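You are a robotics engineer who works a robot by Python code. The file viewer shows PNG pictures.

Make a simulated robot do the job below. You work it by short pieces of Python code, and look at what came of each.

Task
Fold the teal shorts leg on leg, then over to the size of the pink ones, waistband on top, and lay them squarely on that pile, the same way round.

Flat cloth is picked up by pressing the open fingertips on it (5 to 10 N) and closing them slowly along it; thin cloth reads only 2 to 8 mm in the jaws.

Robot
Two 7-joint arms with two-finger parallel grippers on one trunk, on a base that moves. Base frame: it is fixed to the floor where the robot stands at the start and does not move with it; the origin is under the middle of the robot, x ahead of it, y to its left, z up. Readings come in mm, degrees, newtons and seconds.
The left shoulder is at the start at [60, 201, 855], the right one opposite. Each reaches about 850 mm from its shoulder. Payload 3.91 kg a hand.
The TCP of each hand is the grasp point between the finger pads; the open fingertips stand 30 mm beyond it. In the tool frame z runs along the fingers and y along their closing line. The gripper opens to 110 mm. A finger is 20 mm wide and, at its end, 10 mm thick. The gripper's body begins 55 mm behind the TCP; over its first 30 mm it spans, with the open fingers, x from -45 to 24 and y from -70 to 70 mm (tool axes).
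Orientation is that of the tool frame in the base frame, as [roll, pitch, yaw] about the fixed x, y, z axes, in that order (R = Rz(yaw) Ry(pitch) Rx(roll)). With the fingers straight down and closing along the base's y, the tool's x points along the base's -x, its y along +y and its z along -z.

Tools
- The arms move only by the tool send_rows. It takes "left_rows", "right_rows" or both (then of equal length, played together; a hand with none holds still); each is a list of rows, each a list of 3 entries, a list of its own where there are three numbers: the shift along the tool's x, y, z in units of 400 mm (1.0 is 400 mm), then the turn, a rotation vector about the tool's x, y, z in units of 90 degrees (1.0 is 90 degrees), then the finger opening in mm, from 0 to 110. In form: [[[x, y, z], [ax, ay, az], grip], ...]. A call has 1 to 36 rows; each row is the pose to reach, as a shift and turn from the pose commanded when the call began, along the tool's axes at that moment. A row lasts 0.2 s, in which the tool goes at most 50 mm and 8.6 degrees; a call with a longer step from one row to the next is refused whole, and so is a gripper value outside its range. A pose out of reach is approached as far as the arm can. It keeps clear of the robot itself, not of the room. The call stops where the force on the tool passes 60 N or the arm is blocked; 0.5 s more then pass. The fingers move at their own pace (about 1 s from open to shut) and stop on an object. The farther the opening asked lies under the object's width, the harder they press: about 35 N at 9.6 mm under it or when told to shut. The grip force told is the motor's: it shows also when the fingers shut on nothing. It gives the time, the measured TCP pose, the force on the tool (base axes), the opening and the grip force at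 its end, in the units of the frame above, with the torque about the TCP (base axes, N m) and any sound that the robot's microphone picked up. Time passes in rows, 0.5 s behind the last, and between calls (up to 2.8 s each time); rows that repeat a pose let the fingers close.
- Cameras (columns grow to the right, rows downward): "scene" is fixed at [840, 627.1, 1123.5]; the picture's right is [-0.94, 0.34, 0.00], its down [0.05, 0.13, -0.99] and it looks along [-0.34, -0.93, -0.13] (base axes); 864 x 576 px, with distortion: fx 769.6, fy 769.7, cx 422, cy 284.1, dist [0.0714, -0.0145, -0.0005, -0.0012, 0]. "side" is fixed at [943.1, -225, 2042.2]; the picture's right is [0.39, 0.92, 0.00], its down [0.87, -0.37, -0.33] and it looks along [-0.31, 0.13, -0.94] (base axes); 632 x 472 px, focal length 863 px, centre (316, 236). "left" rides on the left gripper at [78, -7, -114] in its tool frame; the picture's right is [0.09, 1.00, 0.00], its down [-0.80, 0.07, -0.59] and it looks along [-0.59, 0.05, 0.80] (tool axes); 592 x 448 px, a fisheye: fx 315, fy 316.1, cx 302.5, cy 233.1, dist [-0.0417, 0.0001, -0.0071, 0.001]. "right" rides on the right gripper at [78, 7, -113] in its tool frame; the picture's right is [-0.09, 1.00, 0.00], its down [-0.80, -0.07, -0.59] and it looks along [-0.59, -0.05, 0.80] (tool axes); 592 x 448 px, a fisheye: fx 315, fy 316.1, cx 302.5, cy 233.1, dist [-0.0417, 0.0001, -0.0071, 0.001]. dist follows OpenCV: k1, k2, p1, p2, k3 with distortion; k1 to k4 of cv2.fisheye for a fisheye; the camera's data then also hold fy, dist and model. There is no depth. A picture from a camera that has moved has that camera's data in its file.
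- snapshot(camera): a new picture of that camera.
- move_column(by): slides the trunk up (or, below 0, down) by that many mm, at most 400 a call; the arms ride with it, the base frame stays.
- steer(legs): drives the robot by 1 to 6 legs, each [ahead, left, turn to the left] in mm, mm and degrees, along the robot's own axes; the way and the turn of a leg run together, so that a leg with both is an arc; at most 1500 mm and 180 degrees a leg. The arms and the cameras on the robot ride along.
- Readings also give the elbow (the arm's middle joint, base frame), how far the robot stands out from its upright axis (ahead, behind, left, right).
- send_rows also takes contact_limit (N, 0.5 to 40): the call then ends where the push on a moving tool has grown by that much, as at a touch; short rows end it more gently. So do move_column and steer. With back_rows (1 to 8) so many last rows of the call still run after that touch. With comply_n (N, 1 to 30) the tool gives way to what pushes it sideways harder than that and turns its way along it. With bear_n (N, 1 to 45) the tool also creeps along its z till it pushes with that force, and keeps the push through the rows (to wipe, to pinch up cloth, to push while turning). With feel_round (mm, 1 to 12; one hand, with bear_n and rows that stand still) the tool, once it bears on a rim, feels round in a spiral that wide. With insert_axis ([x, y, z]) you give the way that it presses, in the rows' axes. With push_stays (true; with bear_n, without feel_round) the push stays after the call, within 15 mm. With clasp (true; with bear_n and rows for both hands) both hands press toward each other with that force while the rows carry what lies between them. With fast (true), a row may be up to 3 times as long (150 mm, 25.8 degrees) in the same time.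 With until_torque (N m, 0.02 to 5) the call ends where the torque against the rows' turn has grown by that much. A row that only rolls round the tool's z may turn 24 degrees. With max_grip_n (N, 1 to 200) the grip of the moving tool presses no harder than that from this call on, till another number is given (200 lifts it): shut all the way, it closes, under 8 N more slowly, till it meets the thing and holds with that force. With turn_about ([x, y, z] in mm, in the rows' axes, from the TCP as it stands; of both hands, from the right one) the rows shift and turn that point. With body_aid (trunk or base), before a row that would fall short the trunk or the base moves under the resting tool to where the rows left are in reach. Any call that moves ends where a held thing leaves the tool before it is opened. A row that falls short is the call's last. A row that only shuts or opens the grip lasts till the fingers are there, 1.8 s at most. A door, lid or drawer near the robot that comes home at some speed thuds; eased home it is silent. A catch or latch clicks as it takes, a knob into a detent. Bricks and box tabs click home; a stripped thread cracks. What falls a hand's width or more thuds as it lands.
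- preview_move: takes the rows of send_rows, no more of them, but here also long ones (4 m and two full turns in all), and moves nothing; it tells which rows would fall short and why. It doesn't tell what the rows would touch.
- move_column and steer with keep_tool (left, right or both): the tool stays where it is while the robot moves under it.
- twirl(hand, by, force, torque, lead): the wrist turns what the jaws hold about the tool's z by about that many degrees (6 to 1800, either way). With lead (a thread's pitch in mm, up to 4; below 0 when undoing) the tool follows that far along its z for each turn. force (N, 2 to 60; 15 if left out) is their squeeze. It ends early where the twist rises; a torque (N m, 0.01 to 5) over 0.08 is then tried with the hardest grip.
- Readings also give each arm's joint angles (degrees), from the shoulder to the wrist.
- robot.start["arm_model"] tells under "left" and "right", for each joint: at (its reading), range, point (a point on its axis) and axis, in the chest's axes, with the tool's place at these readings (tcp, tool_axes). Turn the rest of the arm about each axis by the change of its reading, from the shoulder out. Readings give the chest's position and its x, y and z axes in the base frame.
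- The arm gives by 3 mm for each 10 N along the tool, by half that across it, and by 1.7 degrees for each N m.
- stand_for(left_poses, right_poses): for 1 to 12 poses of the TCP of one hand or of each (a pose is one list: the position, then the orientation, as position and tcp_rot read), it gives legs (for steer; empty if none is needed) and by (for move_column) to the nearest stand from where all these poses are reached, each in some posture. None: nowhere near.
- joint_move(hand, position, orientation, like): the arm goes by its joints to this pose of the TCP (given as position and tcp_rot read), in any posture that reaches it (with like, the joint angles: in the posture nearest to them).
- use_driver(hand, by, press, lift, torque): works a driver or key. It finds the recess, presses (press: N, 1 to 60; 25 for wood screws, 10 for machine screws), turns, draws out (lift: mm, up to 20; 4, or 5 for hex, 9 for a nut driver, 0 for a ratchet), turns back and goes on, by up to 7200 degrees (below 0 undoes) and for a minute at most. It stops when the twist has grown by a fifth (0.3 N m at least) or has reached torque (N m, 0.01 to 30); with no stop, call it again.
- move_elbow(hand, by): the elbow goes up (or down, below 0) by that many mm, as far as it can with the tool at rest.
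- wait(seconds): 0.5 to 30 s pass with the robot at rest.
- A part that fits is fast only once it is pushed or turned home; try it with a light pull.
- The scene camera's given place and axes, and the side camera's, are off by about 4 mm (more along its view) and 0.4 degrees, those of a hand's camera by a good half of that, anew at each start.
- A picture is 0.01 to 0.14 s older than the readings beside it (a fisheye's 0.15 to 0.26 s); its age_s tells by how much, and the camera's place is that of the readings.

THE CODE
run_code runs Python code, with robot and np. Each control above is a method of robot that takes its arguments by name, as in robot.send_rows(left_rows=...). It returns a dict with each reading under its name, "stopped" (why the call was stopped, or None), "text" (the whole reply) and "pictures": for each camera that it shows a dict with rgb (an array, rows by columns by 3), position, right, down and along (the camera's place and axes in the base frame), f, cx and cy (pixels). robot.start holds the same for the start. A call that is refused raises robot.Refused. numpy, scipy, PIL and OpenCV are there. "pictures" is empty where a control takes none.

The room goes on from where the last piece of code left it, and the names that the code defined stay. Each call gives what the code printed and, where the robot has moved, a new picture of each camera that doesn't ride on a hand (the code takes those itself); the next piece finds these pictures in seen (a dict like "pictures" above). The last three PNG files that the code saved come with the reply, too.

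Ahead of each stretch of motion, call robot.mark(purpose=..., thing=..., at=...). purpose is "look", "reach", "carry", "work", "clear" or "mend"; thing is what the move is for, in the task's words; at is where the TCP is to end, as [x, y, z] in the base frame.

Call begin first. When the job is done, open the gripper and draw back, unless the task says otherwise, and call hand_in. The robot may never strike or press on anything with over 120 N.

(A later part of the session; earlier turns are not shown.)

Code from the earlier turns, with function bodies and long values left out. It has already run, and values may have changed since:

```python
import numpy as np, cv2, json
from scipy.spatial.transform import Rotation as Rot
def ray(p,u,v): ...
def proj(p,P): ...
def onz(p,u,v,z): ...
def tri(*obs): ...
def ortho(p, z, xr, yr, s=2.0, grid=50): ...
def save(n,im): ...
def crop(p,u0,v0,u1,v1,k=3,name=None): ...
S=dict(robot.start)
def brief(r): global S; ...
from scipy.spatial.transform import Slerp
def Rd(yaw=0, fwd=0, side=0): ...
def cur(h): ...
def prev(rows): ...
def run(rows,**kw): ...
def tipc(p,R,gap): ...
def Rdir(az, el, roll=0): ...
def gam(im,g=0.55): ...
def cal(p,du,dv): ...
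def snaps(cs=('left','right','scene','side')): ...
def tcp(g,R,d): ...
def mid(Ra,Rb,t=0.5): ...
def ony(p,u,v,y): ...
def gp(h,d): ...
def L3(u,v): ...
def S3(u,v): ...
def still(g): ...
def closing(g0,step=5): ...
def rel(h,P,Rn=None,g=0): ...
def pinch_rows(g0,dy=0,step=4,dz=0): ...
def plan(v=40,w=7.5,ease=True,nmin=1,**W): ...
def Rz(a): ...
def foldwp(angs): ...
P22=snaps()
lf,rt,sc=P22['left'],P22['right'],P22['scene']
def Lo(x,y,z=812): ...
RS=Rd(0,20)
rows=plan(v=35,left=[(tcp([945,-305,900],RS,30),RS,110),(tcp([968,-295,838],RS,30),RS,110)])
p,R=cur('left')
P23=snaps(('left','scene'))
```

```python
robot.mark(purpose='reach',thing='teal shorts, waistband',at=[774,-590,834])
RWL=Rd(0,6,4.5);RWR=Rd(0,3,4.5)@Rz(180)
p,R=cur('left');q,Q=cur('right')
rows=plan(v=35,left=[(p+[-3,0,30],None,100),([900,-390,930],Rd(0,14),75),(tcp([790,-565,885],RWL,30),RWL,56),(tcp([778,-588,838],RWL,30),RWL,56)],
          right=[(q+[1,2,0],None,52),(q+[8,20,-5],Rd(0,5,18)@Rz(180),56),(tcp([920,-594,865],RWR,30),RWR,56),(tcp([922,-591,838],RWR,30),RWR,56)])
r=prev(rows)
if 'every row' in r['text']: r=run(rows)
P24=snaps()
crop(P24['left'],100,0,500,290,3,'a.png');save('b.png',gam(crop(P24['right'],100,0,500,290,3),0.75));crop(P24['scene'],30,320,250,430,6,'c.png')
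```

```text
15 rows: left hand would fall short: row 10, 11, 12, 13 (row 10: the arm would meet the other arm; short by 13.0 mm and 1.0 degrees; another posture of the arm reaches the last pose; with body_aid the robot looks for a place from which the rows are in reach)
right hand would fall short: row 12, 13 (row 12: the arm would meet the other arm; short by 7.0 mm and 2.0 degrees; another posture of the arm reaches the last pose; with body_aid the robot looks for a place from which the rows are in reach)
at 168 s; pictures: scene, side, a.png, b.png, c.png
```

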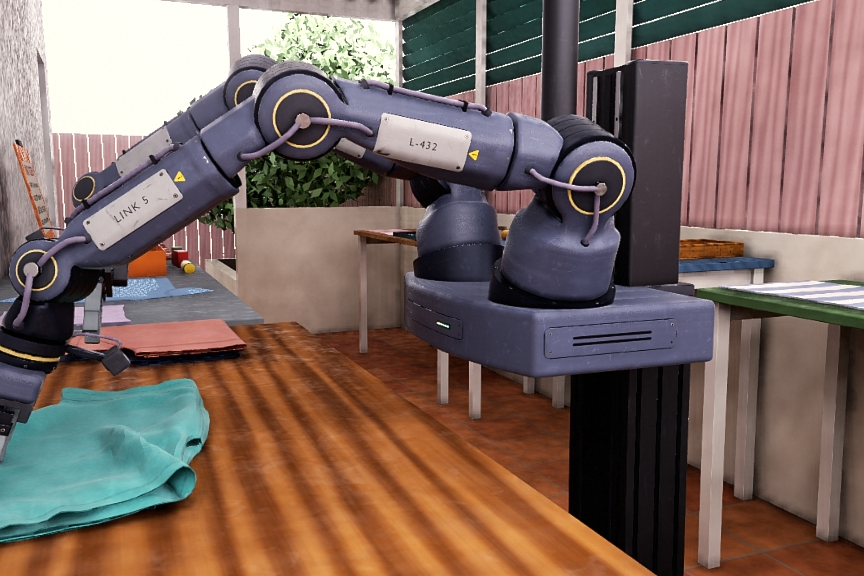

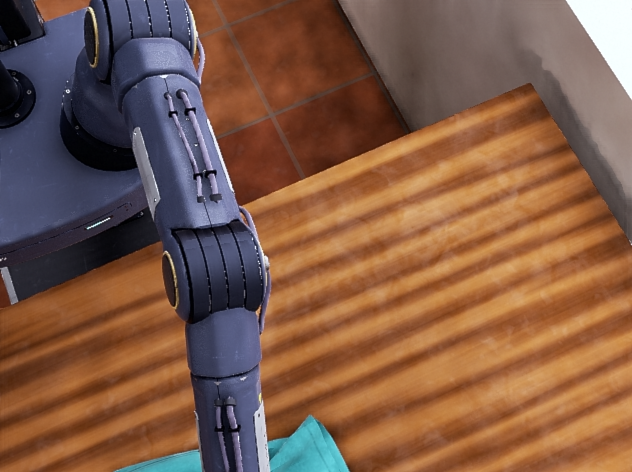

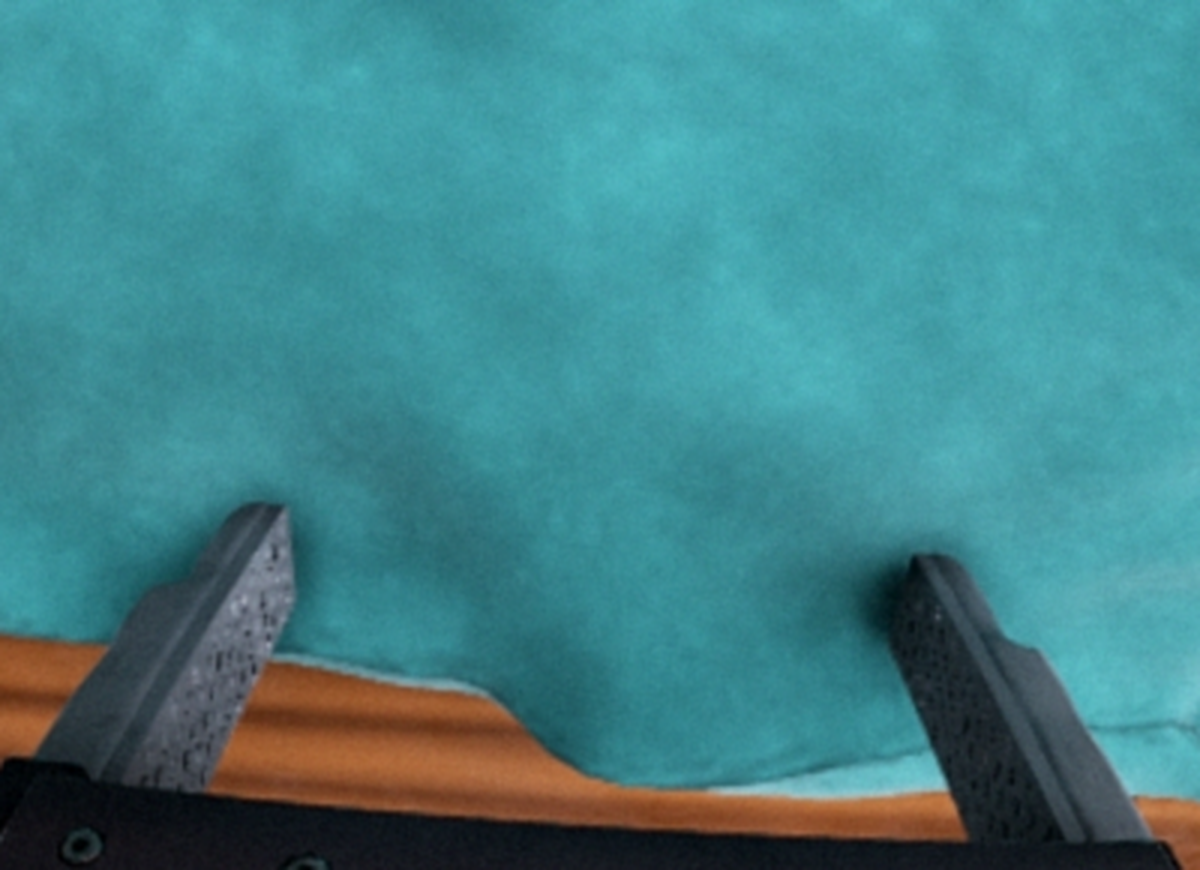

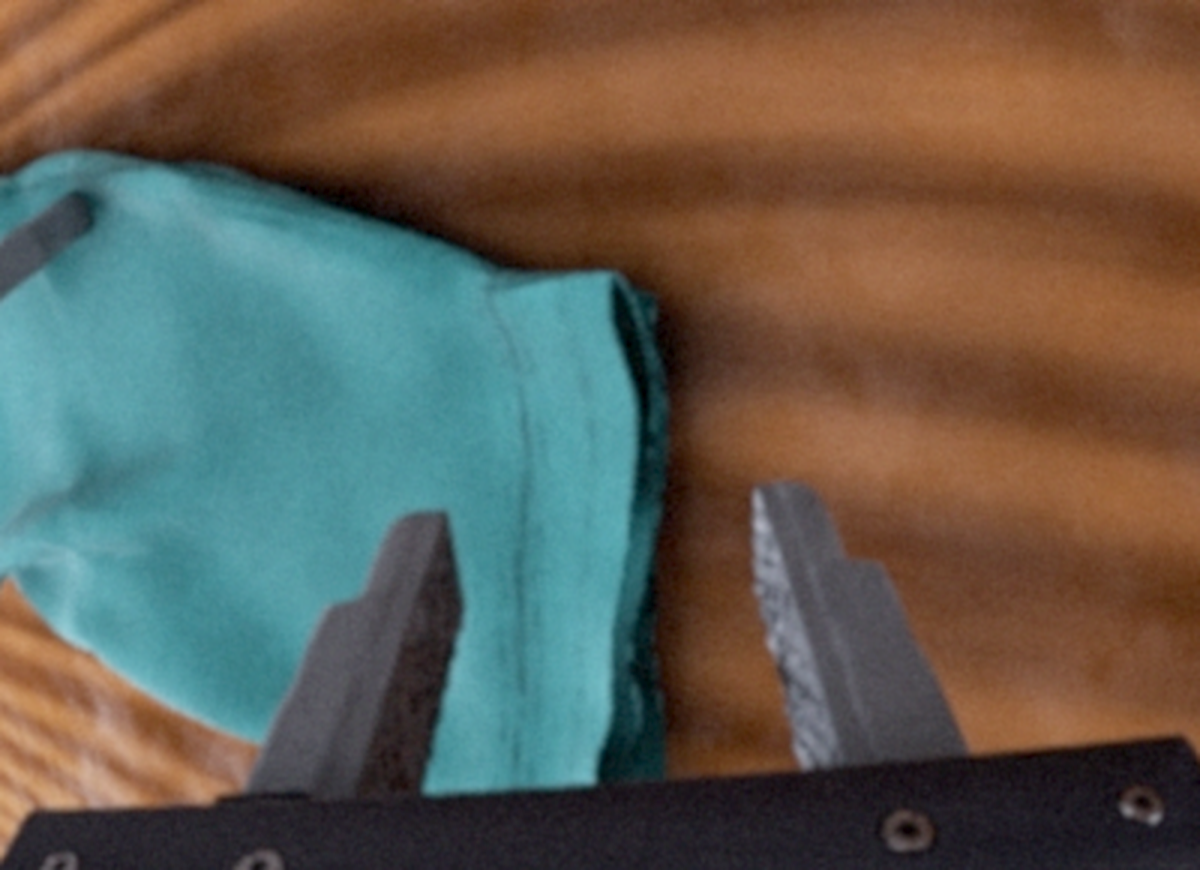

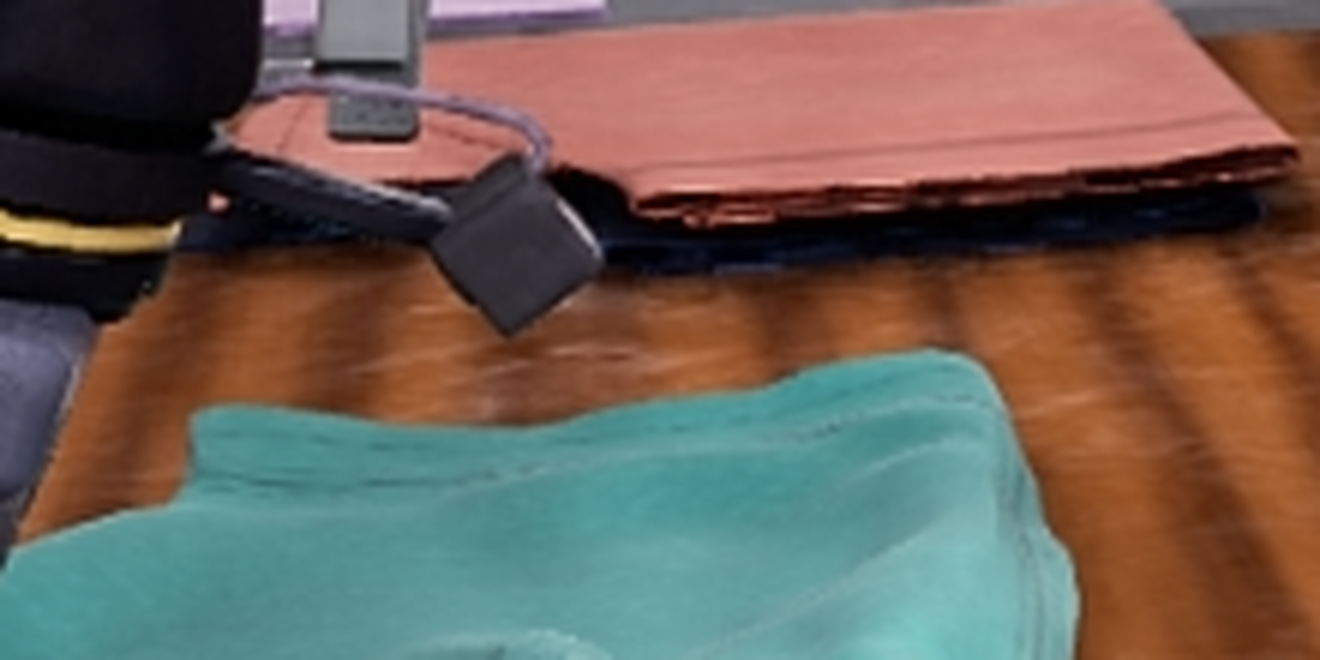

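```python
def tryseq(Lw,Rw,n=36,verbose=True):
    # sparse preview through waypoints (pos,R)
    out={}
    k=max(1,n//len(Lw))
    for h,W in(('left',Lw),('right',Rw)):
        p0,R0_=cur(h);ps=[p0]+[np.array(a,float) for a,b in W];Rs=Rot.from_matrix(np.array([R0_]+[b for a,b in W]))
        T=np.arange(len(ps));t=np.arange(1,k*len(W)+1)/k
        P=np.stack([np.interp(t,T,np.array(ps)[:,i]) for i in range(3)],1);Q=Slerp(T,Rs)(t)
        rv=np.degrees((Rs[0].inv()*Q).as_rotvec())
        out[h+'_rows']=[[((P[i]-p0)@R0_/400).tolist(),(rv[i]/90).tolist(),40.] for i in range(len(t))]
    r=robot.preview_move(**out)
    import re
    return k,re.sub(r'; another posture.*|; with body_aid.*|; no other.*','',r['text']).replace('\n',' | ')
def tp(g,R,off): return (tcp(np.array(g,float)-off,R,30),R)
for dy in (0,-80,-150):
  for fl in (15,28):
    off=np.array([0,dy,0.])
    Lw=[tp([900,-380,900],Rd(0,fl),np.zeros(3)),tp([775,-585,850],Rd(0,fl,4),off),tp([775,-588,805],Rd(0,fl,4),off),tp([775,-572,806],Rd(0,fl,16),off)]
    Rw=[(cur('right')[0],cur('right')[1]),tp([922,-590,850],Rd(0,2,4)@Rz(180),off),tp([922,-590,805],Rd(0,2,4)@Rz(180),off),tp([922,-574,806],Rd(0,2,16)@Rz(180),off)]
    print(dy,fl,tryseq(Lw,Rw,20))
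```

```text
0 15 (5, 'every row is in reach')
0 28 (5, 'every row is in reach')
-80 15 (5, 'every row is in reach')
-80 28 (5, 'every row is in reach')
-150 15 (5, 'every row is in reach')
-150 28 (5, 'every row is in reach')
at 168 s; pictures: scene, side
```

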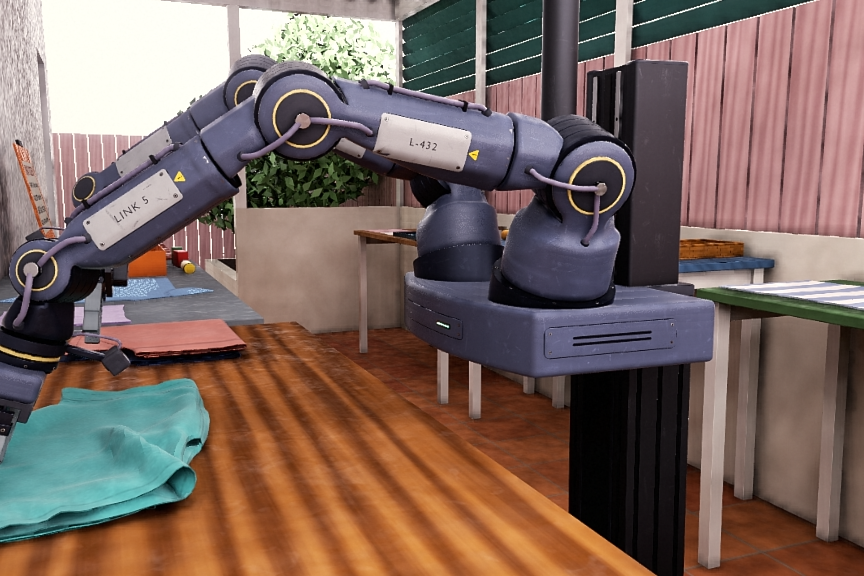

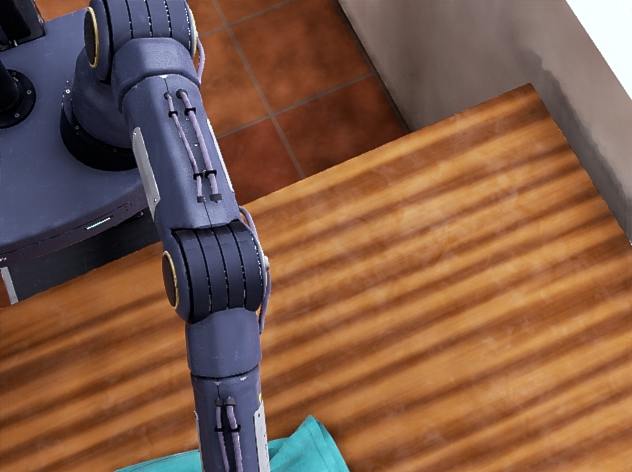

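```python
Z=np.zeros(3);fl=17
Lw=[tp([900,-380,900],Rd(0,fl),Z),tp([775,-585,850],Rd(0,fl,4),Z),tp([775,-572,806],Rd(0,fl,16),Z),tp([775,-545,900],Rd(0,fl,22),Z),tp([775,-470,985],Rd(0,fl,8),Z),tp([775,-400,900],Rd(0,fl,-25),Z),tp([775,-370,825],Rd(0,fl,-38),Z)]
Rw=[cur('right'),tp([922,-590,850],Rd(0,2,4)@Rz(180),Z),tp([922,-574,806],Rd(0,2,16)@Rz(180),Z),tp([922,-545,900],Rd(0,2,22)@Rz(180),Z),tp([922,-470,985],Rd(0,2,8)@Rz(180),Z),tp([922,-400,900],Rd(0,5,-25)@Rz(180),Z),tp([922,-370,825],Rd(0,8,-38)@Rz(180),Z)]
print(tryseq(Lw,Rw,35))
RWL=Rd(0,16,4.5);RWR=Rd(0,2,4.5)@Rz(180)
rows=plan(v=35,left=[(p+[-3,0,30],None,100),([880,-385,915],Rd(0,18),75),(tcp([782,-555,868],RWL,30),RWL,56),(tcp([778,-588,838],RWL,30),RWL,56)],
          right=[(q+[1,2,0],None,52),(q+[8,15,-5],Rd(0,5,20)@Rz(180),56),(tcp([922,-596,865],RWR,30),RWR,56),(tcp([924,-591,838],RWR,30),RWR,56)])
r=prev(rows)
if 'every row' in r['text']: r=run(rows)
P24=snaps()
crop(P24['left'],100,0,500,290,3,'a.png');save('b.png',gam(crop(P24['right'],100,0,500,290,3),0.75));crop(P24['scene'],30,320,250,430,6,'c.png')
```

```text
(5, 'left hand would fall short: row 24, 25, 26, 27 (row 24: the arm would meet the other arm; short by 6.0 mm and 1.0 degrees | right hand would fall short: row 26, 27, 28, 29, 30, 31, 32, 33, 34, 35 (row 26: the arm would meet the other arm; short by 23.0 mm and 6.0 degrees; no clear posture reaches the last pose from here; it does with the base 71.0 mm ahead and 71.0 to the left and the trunk moved by -300.0')
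15 rows: every row is in reach
t 172.6 stopped None
left [770.2, -590.7, 866.2] [175.5, 16.1, 179.4] F [0.1, -0.2, 0.2] gap 56.0 0.1 J [-26.0, 90.0, 37.2, 59.0, -81.0, 67.2, 82.2]
right [923.7, -593.6, 868.4] [-175.6, -2.4, 0.1] F [-0.9, 0.4, 0.0] gap 56.6 0.1 J [-17.2, 81.6, -56.9, 52.3, 47.2, 61.4, 157.8]
base [276.1, -394.0, 0.1] chest [275.4, -392.9, 1138.4]
["left joints allow a turn about the tool's z of: [250.0, -30.0]", "right joints allow a turn about the tool's z of: [0.0, -360.0]"]
at 173 s; pictures: scene, side, a.png, b.png, c.png
```

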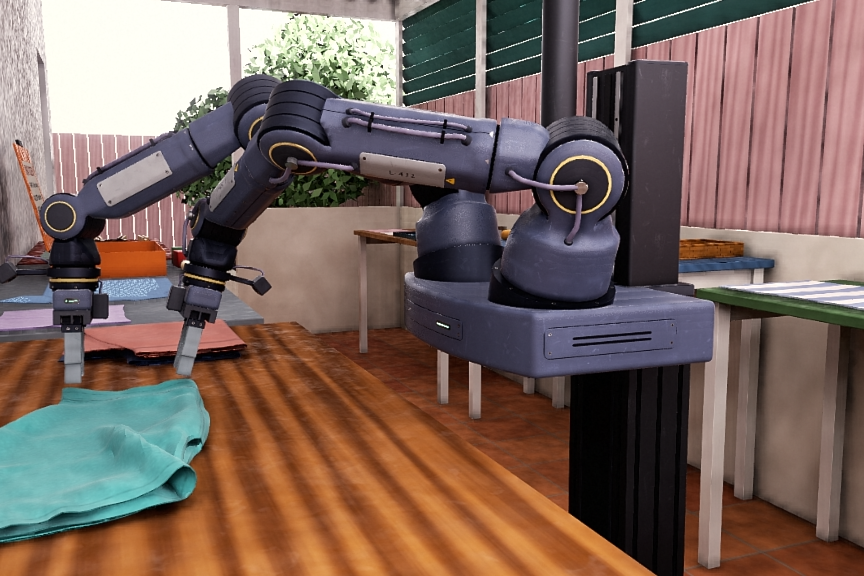

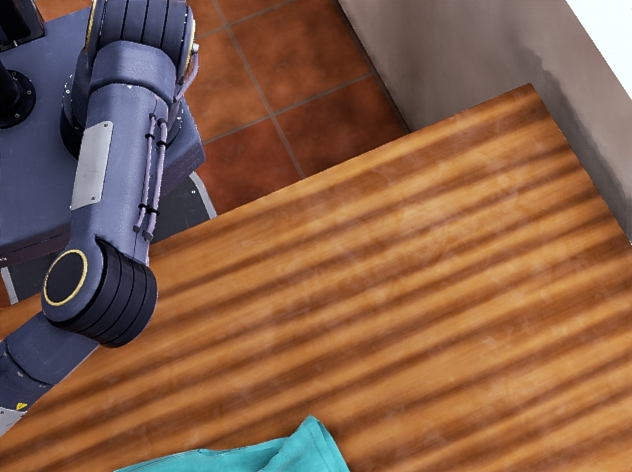

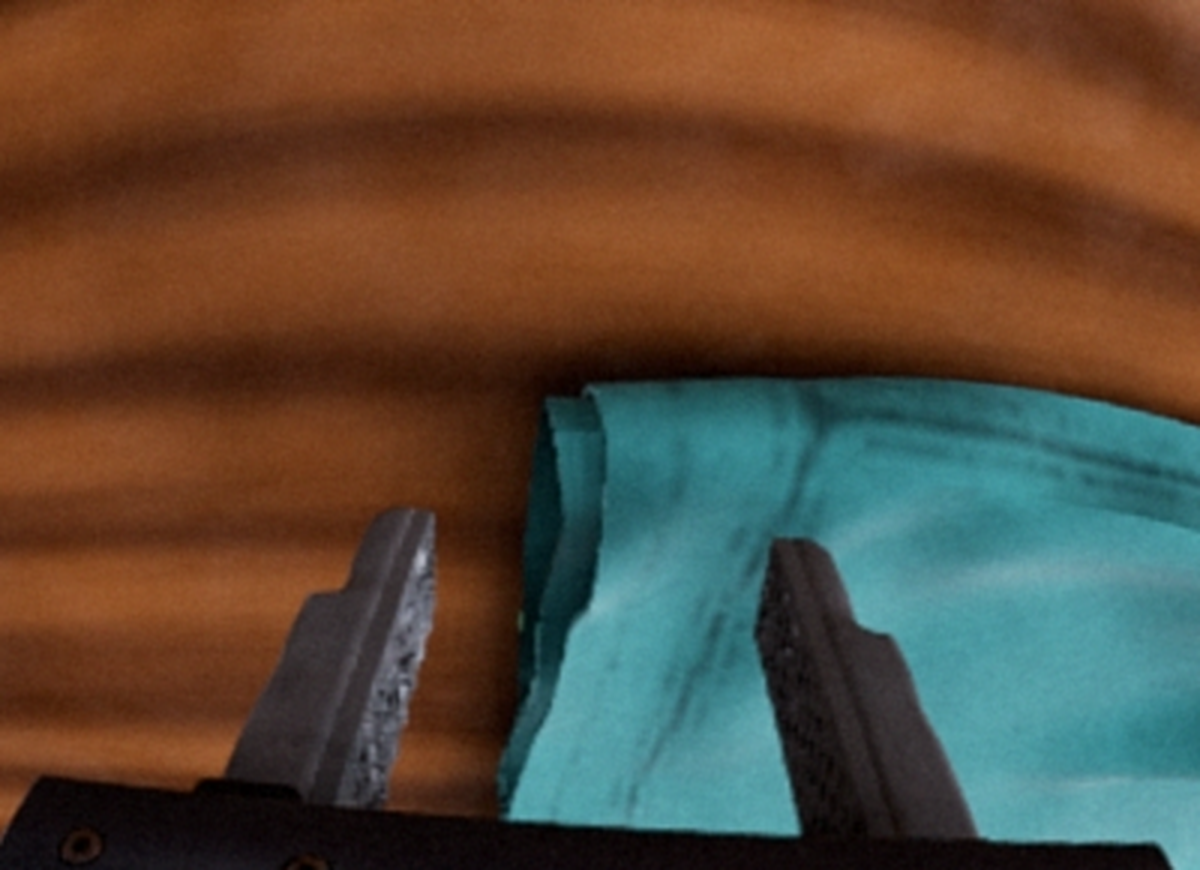

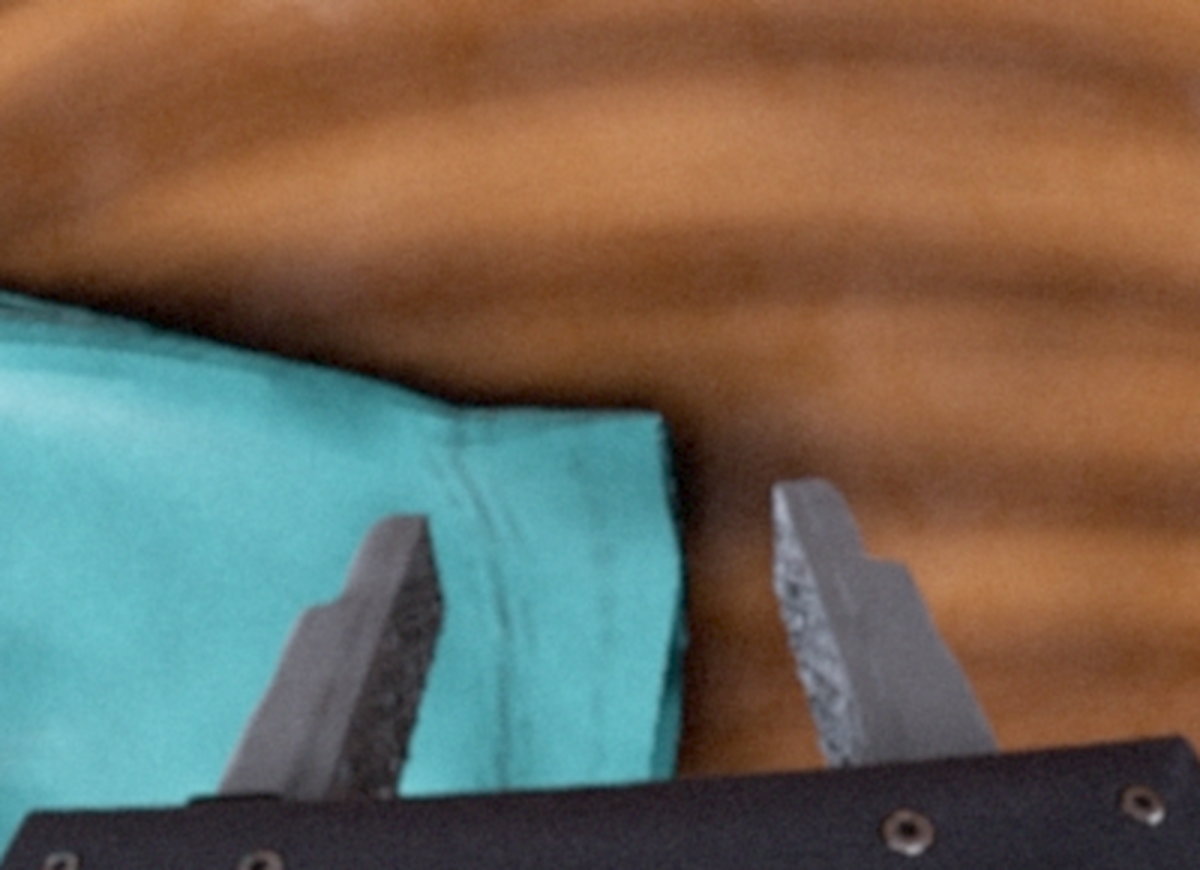

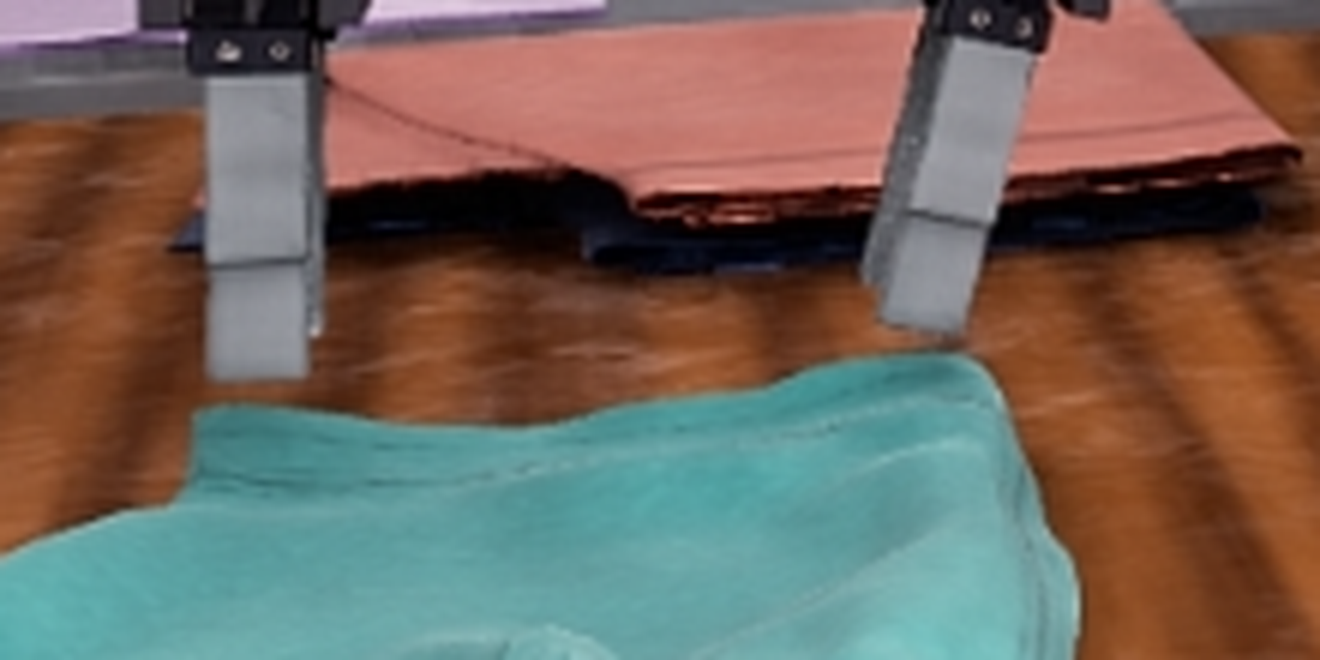

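```python
def seq(fl,fr,yend,send,ymid=-520,ph=180,fm=None):
    fm=fm or fl
    Lw=[tp([778,-590,805],Rd(0,16,4),Z),tp([778,-574,806],Rd(0,18,14),Z),tp([778,-555,900],Rd(0,fm,16),Z),tp([778,ymid,975],Rd(0,fl,5),Z),tp([778,(ymid+yend)/2+15,905],Rd(0,fl,send*0.7),Z),tp([778,yend,825],Rd(0,fl,send),Z)]
    Rw=[tp([924,-590,805],Rd(0,2,4)@Rz(ph),Z),tp([924,-574,806],Rd(0,2,14)@Rz(ph),Z),tp([924,-555,900],Rd(0,fr,16)@Rz(ph),Z),tp([924,ymid,975],Rd(0,fr,5)@Rz(ph),Z),tp([924,(ymid+yend)/2+15,905],Rd(0,fr,send*0.7)@Rz(ph),Z),tp([924,yend,825],Rd(0,fr,send)@Rz(ph),Z)]
    return tryseq(Lw,Rw,36)[1]
for a in [(30,2,-470,-10),(35,2,-470,-20),(40,2,-470,-30),(40,8,-430,-25),(35,2,-520,-25,-550),(45,10,-400,-35)]:
    print(a,seq(*a))
```

```text
(30, 2, -470, -10) right hand would fall short: row 30, 31, 32, 33, 34, 35, 36 (row 30: the arm would meet the other arm; short by 11.0 mm and 2.0 degrees; the last pose is in reach with the trunk moved by -50.0 mm
(35, 2, -470, -20) right hand would fall short: row 28, 29, 30, 31, 32, 33, 34, 35, 36 (row 28: the arm would meet the other arm; short by 4.0 mm and 1.0 degrees; the last pose is in reach with the trunk moved by -100.0 mm
(40, 2, -470, -30) right hand would fall short: row 28, 29, 30, 31, 32, 33, 34, 35, 36 (row 28: the arm would meet the other arm; short by 13.0 mm and 4.0 degrees; the last pose is in reach with the trunk moved by -150.0 mm
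(40, 8, -430, -25) right hand would fall short: row 29, 30, 31, 32, 33, 34, 35, 36 (row 29: the arm would meet the other arm; short by 14.0 mm and 3.0 degrees; the last pose is in reach with the trunk moved by -150.0 mm
(35, 2, -520, -25, -550) right hand would fall short: row 30, 31, 32, 33, 34, 35, 36 (row 30: the arm would meet the other arm; short by 12.0 mm and 3.0 degrees; the last pose is in reach with the trunk moved by -50.0 mm
(45, 10, -400, -35) right hand would fall short: row 28, 29, 30, 31, 32, 33, 34, 35, 36 (row 28: the arm would meet the other arm; short by 7.0 mm and 2.0 degrees; no clear posture reaches the last pose from here; it does with the base 71.0 mm ahead and 71.0 to the left and the trunk moved by -150.0
at 173 s; pictures: scene, side
```

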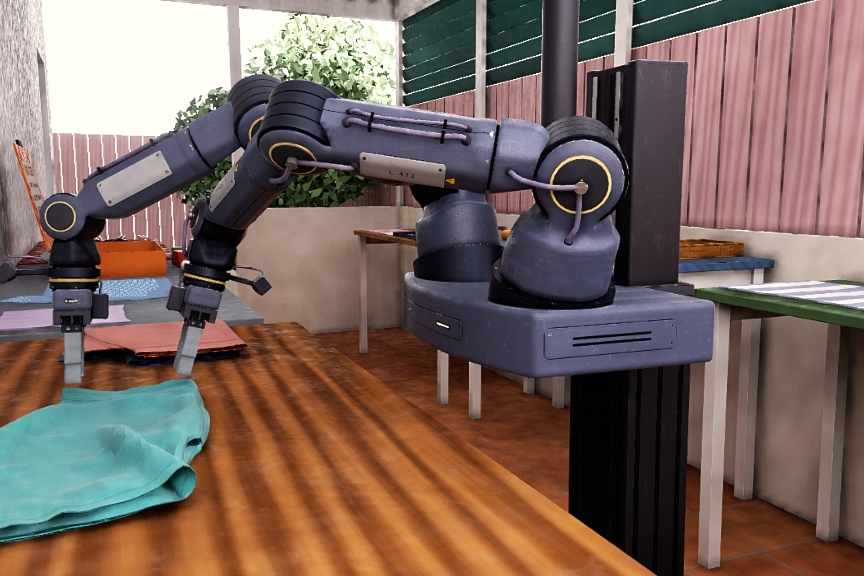

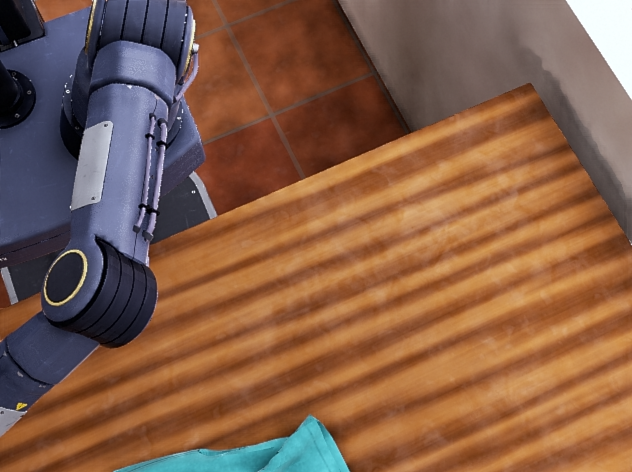

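```python
def seq2(fl,fr,yend,send,ymid=-520,ph=(180,180,180),pre=None):
    Lw=[tp([778,-590,805],Rd(0,16,4),Z),tp([778,-574,806],Rd(0,18,14),Z),tp([778,-555,900],Rd(0,fl,16),Z),tp([778,ymid,975],Rd(0,fl,5),Z),tp([778,(ymid+yend)/2+15,905],Rd(0,fl,send*0.7),Z),tp([778,yend,825],Rd(0,fl,send),Z)]
    Rw=[tp([924,-590,805],Rd(0,2,4)@Rz(ph[0]),Z),tp([924,-574,806],Rd(0,2,14)@Rz(ph[0]),Z),tp([924,-555,900],Rd(0,fr,16)@Rz(ph[0]),Z),tp([924,ymid,975],Rd(0,fr,5)@Rz(ph[1]),Z),tp([924,(ymid+yend)/2+15,905],Rd(0,fr,send*0.7)@Rz((ph[1]+ph[2])/2),Z),tp([924,yend,825],Rd(0,fr,send)@Rz(ph[2]),Z)]
    if pre:
        Lw=[cur('left')]*2+Lw;Rw=[tp([924,-590,850],Rd(0,2,4)@Rz(100),Z),tp([924,-590,845],Rd(0,2,4)@Rz(20),Z)]+Rw
    return tryseq(Lw,Rw,36)[1][:260]
for a in [(30,2,-470,-10,-520,(180,170,160)),(30,2,-470,-25,-520,(180,165,150)),(30,2,-520,-20,-540,(180,170,160)),(30,2,-560,-10,-560,(180,180,180)),(30,2,-470,-25,-520,(2,2,2),1),(30,6,-400,-35,-500,(2,2,2),1),(22,2,-420,-30,-500,(2,2,2),1)]:
    print(a,seq2(*a))
```

```text
(30, 2, -470, -10, -520, (180, 170, 160)) every row is in reach
(30, 2, -470, -25, -520, (180, 165, 150)) every row is in reach
(30, 2, -520, -20, -540, (180, 170, 160)) every row is in reach
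(30, 2, -560, -10, -560, (180, 180, 180)) every row is in reach
(30, 2, -470, -25, -520, (2, 2, 2), 1) every row is in reach
(30, 6, -400, -35, -500, (2, 2, 2), 1) right hand would fall short: row 31, 32 (row 31: joint 4 at its end (1 is at the shoulder); short by 5.0 mm and 1.0 degrees; no clear posture reaches the last pose from here; it does with the base 100.0 mm ahead and 0.0 to the left and the trunk moved by -150.
(22, 2, -420, -30, -500, (2, 2, 2), 1) right hand would fall short: row 32 (row 32: joint 4 at its end (1 is at the shoulder); short by 19.0 mm and 2.0 degrees; no clear posture reaches the last pose from here; it does with the base 100.0 mm ahead and 0.0 to the left and the trunk moved by -150.0
at 173 s; pictures: scene, side
```

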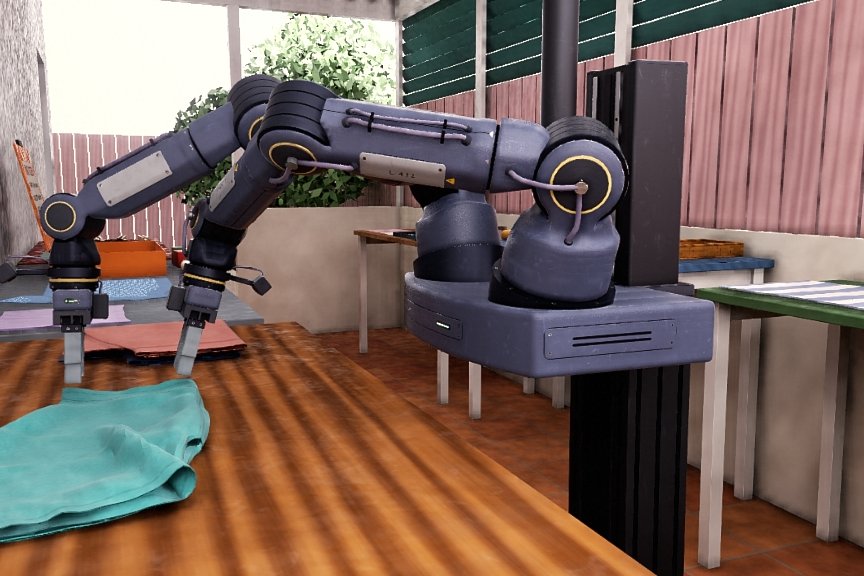

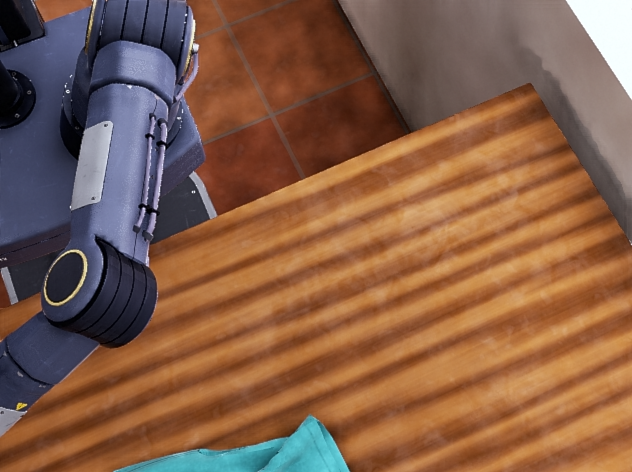

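```python
robot.mark(purpose='work',thing='teal shorts, pinch the waistband',at=[770,-590,834])
r=run(plan(v=8,left=[(tcp([779,-587,809],RWL,30),RWL,56)],right=[(tcp([921,-591,807],RWR,30),RWR,56)]))
r=run({'left_rows':[still(56.)]*4,'right_rows':[still(56.)]*4},bear_n=5)
print(S['left_moment'],S['right_moment'])
P24=snaps()
crop(P24['left'],100,0,500,290,3,'a.png');save('b.png',gam(crop(P24['right'],100,0,500,290,3),0.75));crop(P24['scene'],30,320,250,430,6,'c.png')
```

```text
t 174.3 stopped None
left [770.7, -589.3, 837.6] [175.6, 16.1, 179.4] F [-0.3, -0.1, 0.5] gap 56.0 0.1 J [-25.8, 92.8, 35.4, 57.6, -81.8, 64.6, 82.8]
right [919.4, -593.4, 836.6] [-175.3, -1.8, -0.5] F [-0.8, 0.3, 0.3] gap 56.6 0.1 J [-15.6, 84.4, -55.6, 51.4, 47.9, 59.3, 158.0]
base [276.1, -394.0, 0.1] chest [275.4, -392.9, 1138.4]
["left joints allow a turn about the tool's z of: [250.0, -90.0]", "right joints allow a turn about the tool's z of: [10.0, -360.0]"]
t 175.6 stopped None
left [771.8, -588.9, 834.5] [175.4, 16.1, 179.4] F [-0.9, -0.5, 3.1] gap 56.0 0.1 J [-25.8, 93.3, 35.2, 56.9, -81.7, 64.6, 82.4]
right [919.6, -593.3, 833.0] [-175.2, -1.9, -0.4] F [-1.2, -0.6, 4.6] gap 56.6 0.1 J [-15.2, 84.8, -55.3, 51.0, 47.9, 59.1, 158.0]
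base [276.0, -394.0, 0.1] chest [275.0, -392.8, 1138.4]
["left joints allow a turn about the tool's z of: [250.0, -90.0]", "right joints allow a turn about the tool's z of: [10.0, -360.0]"]
[0.11, -0.03, 0.0] [0.06, -0.05, 0.02]
at 176 s; pictures: scene, side, a.png, b.png, c.png
```

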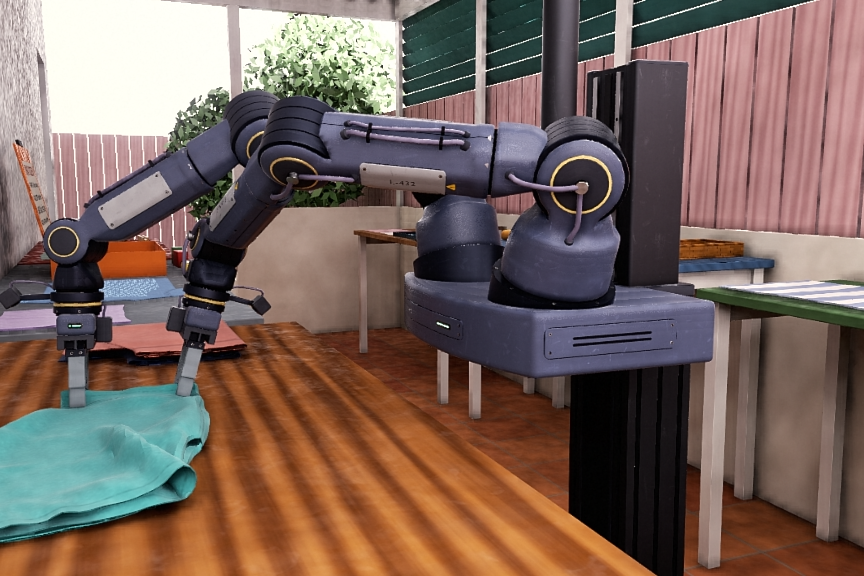

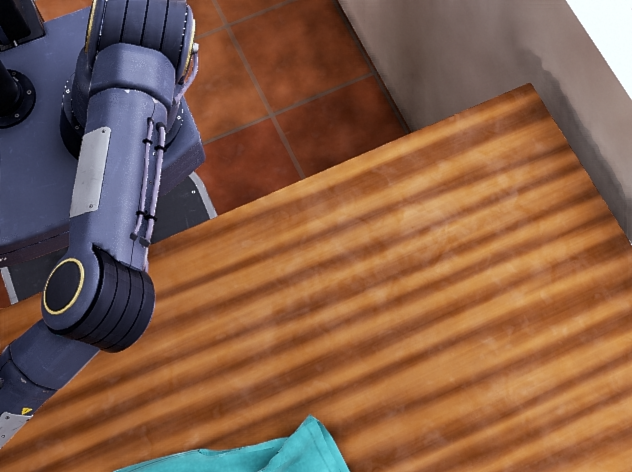

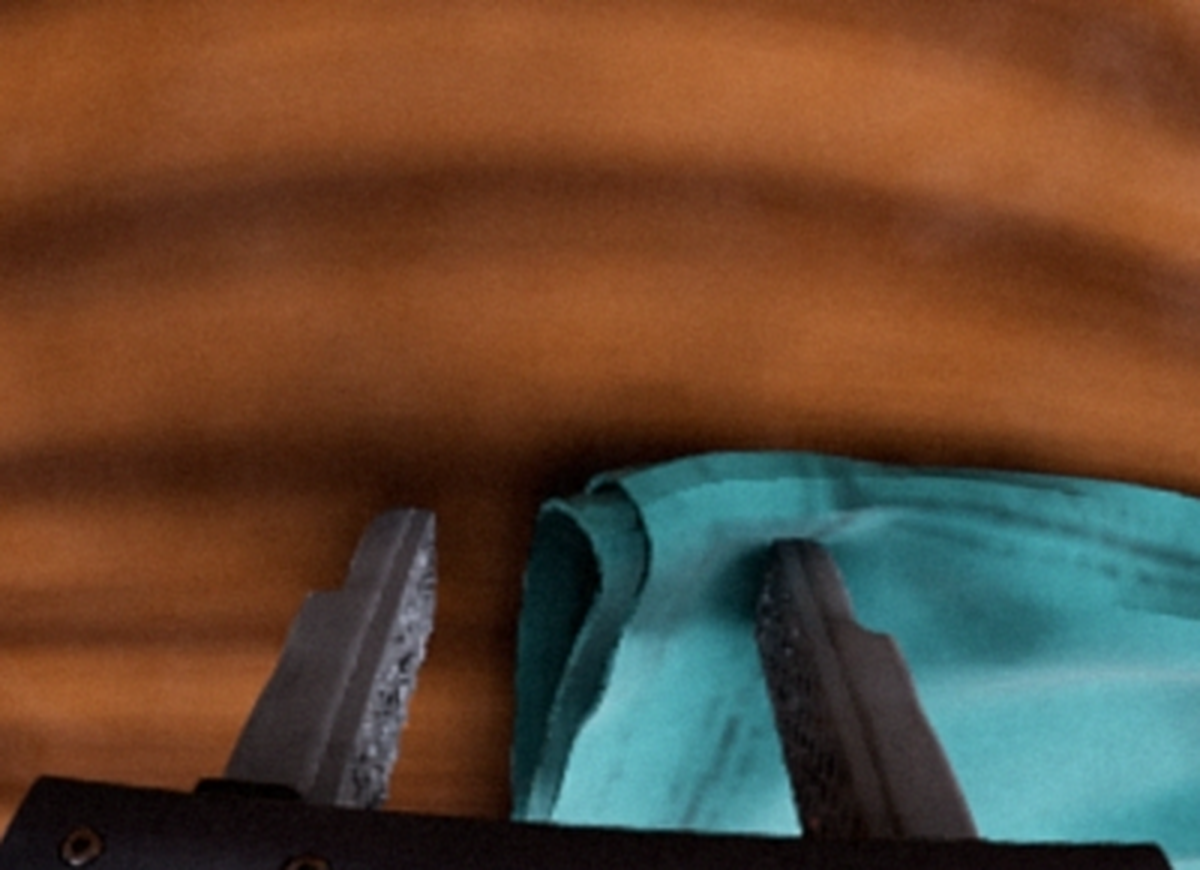

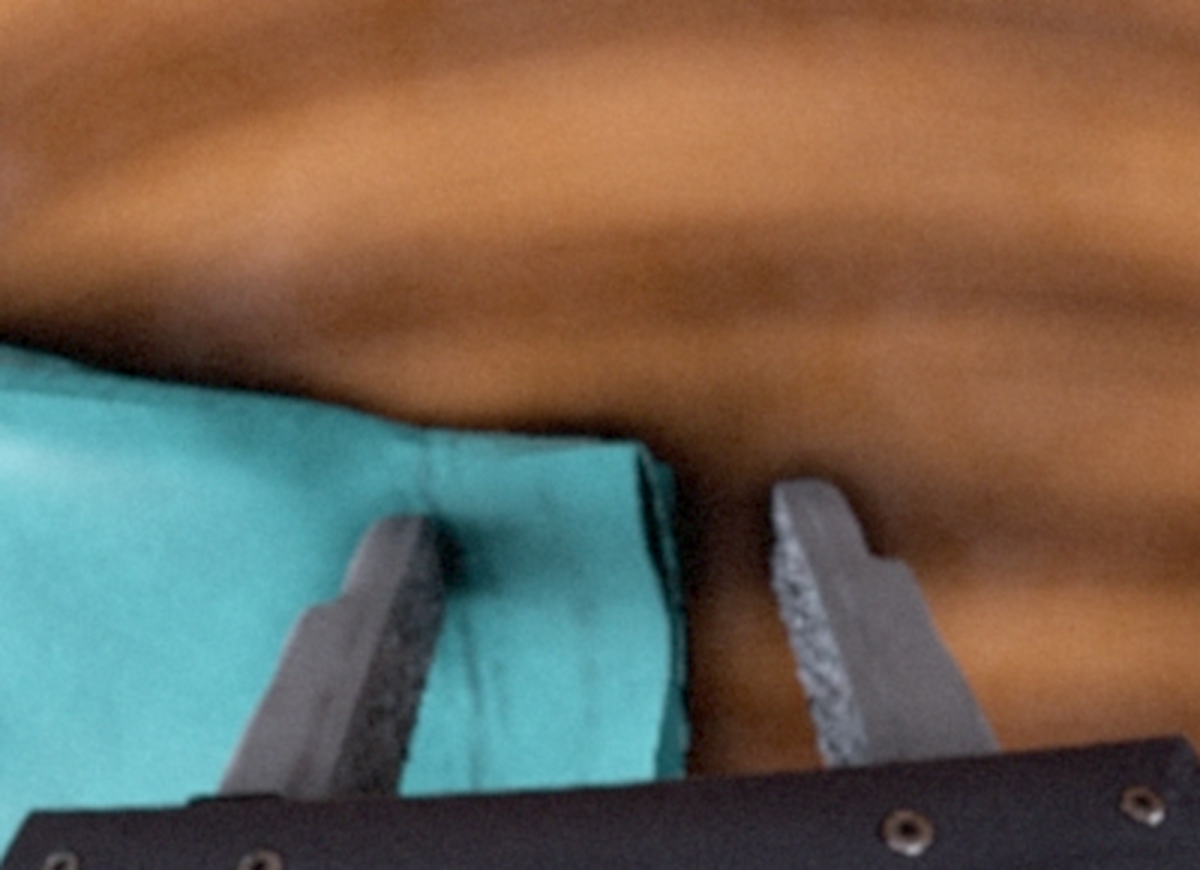

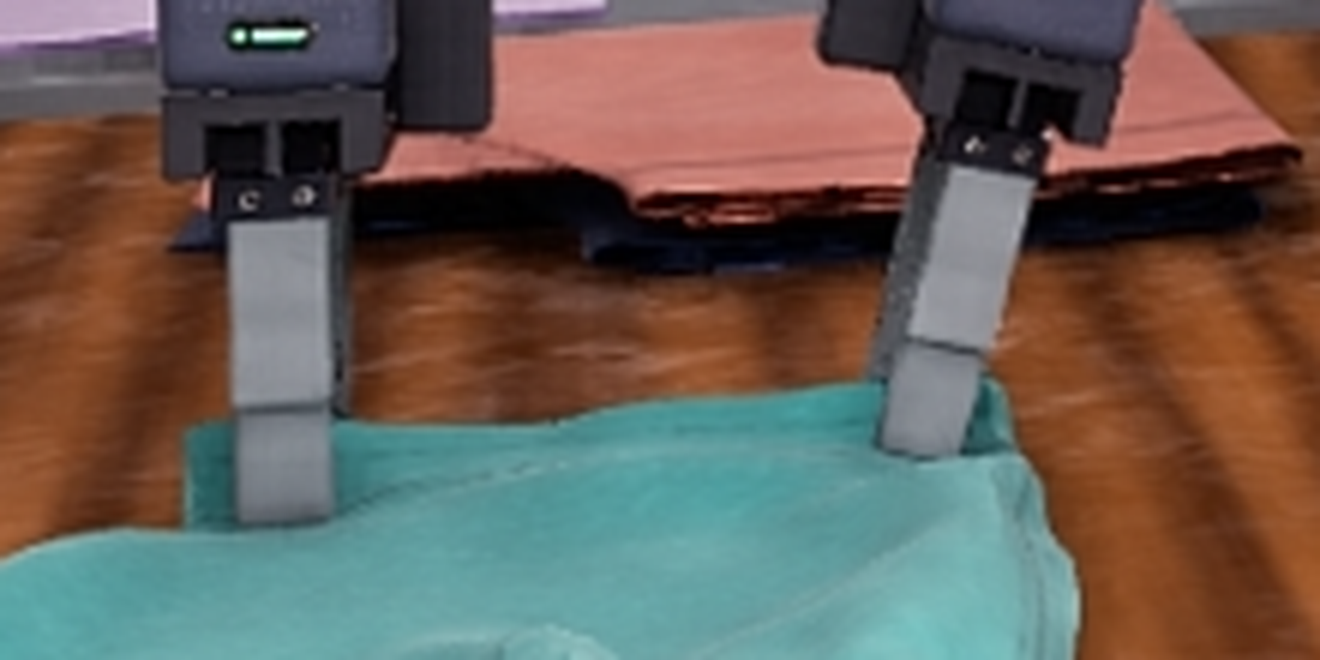

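```python
def scoop(sgn,g0,t0,h,slide=8,step=4,tmax=14,extra=0,dz=0):
    # sgn: tool-y side of the outer finger; h: height of the inner fingertip over the outer's lowest corner
    I=np.array([0,-sgn*g0/2,30.]);out=[]
    gs=list(np.arange(g0-step,11,-step))+[6,0,0,0];n=len(gs)
    for i,g in enumerate(gs):
        ge=max(g,6.);t=min(tmax,np.degrees(np.arcsin(h/(ge+10))))-t0+extra*min(1,(i+1)/2)+0.25*max(0,i-(n-5))
        Rx=Rot.from_euler('x',sgn*t,degrees=True).as_matrix()
        s=slide*(i+1)/n
        # slide along the table
        d=np.array([0,sgn*s*np.cos(np.radians(t0)),-s*np.sin(np.radians(t0))+dz*min(1,(i+1)/2)])
        T=I+d-Rx@np.array([0,-sgn*ge/2,30])
        out.append([(T/400).tolist(),[sgn*t/90,0,0],float(g)])
    return out
rows={'left_rows':scoop(-1,56,4.6,5.6,extra=0.7,dz=0.6,slide=6),'right_rows':scoop(1,56,4.7,5.4,slide=6)}
r=prev(rows)
if 'every row' in r['text']: r=run(rows)
P25=snaps()
crop(P25['left'],100,0,500,290,3,'a.png');save('b.png',gam(crop(P25['right'],100,0,500,290,3),0.75));crop(P25['scene'],30,320,250,430,6,'c.png')
```

```text
15 rows: every row is in reach
t 179.0 stopped None
left [772.9, -575.8, 834.6] [164.5, 15.9, 179.4] F [0.3, -0.8, 4.4] gap 7.0 5.6 J [-30.6, 96.6, 32.8, 48.1, -78.7, 75.0, 79.2]
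right [920.0, -579.3, 833.9] [-165.2, -1.6, -0.4] F [-1.5, -0.1, 5.5] gap 9.9 34.5 J [-11.0, 82.9, -49.5, 49.7, 51.6, 61.7, 153.3]
base [276.1, -394.0, 0.1] chest [274.9, -392.9, 1138.4]
["left joints allow a turn about the tool's z of: [250.0, -90.0]", "right joints allow a turn about the tool's z of: [20.0, -360.0]"]
at 179 s; pictures: scene, side, a.png, b.png, c.png
```

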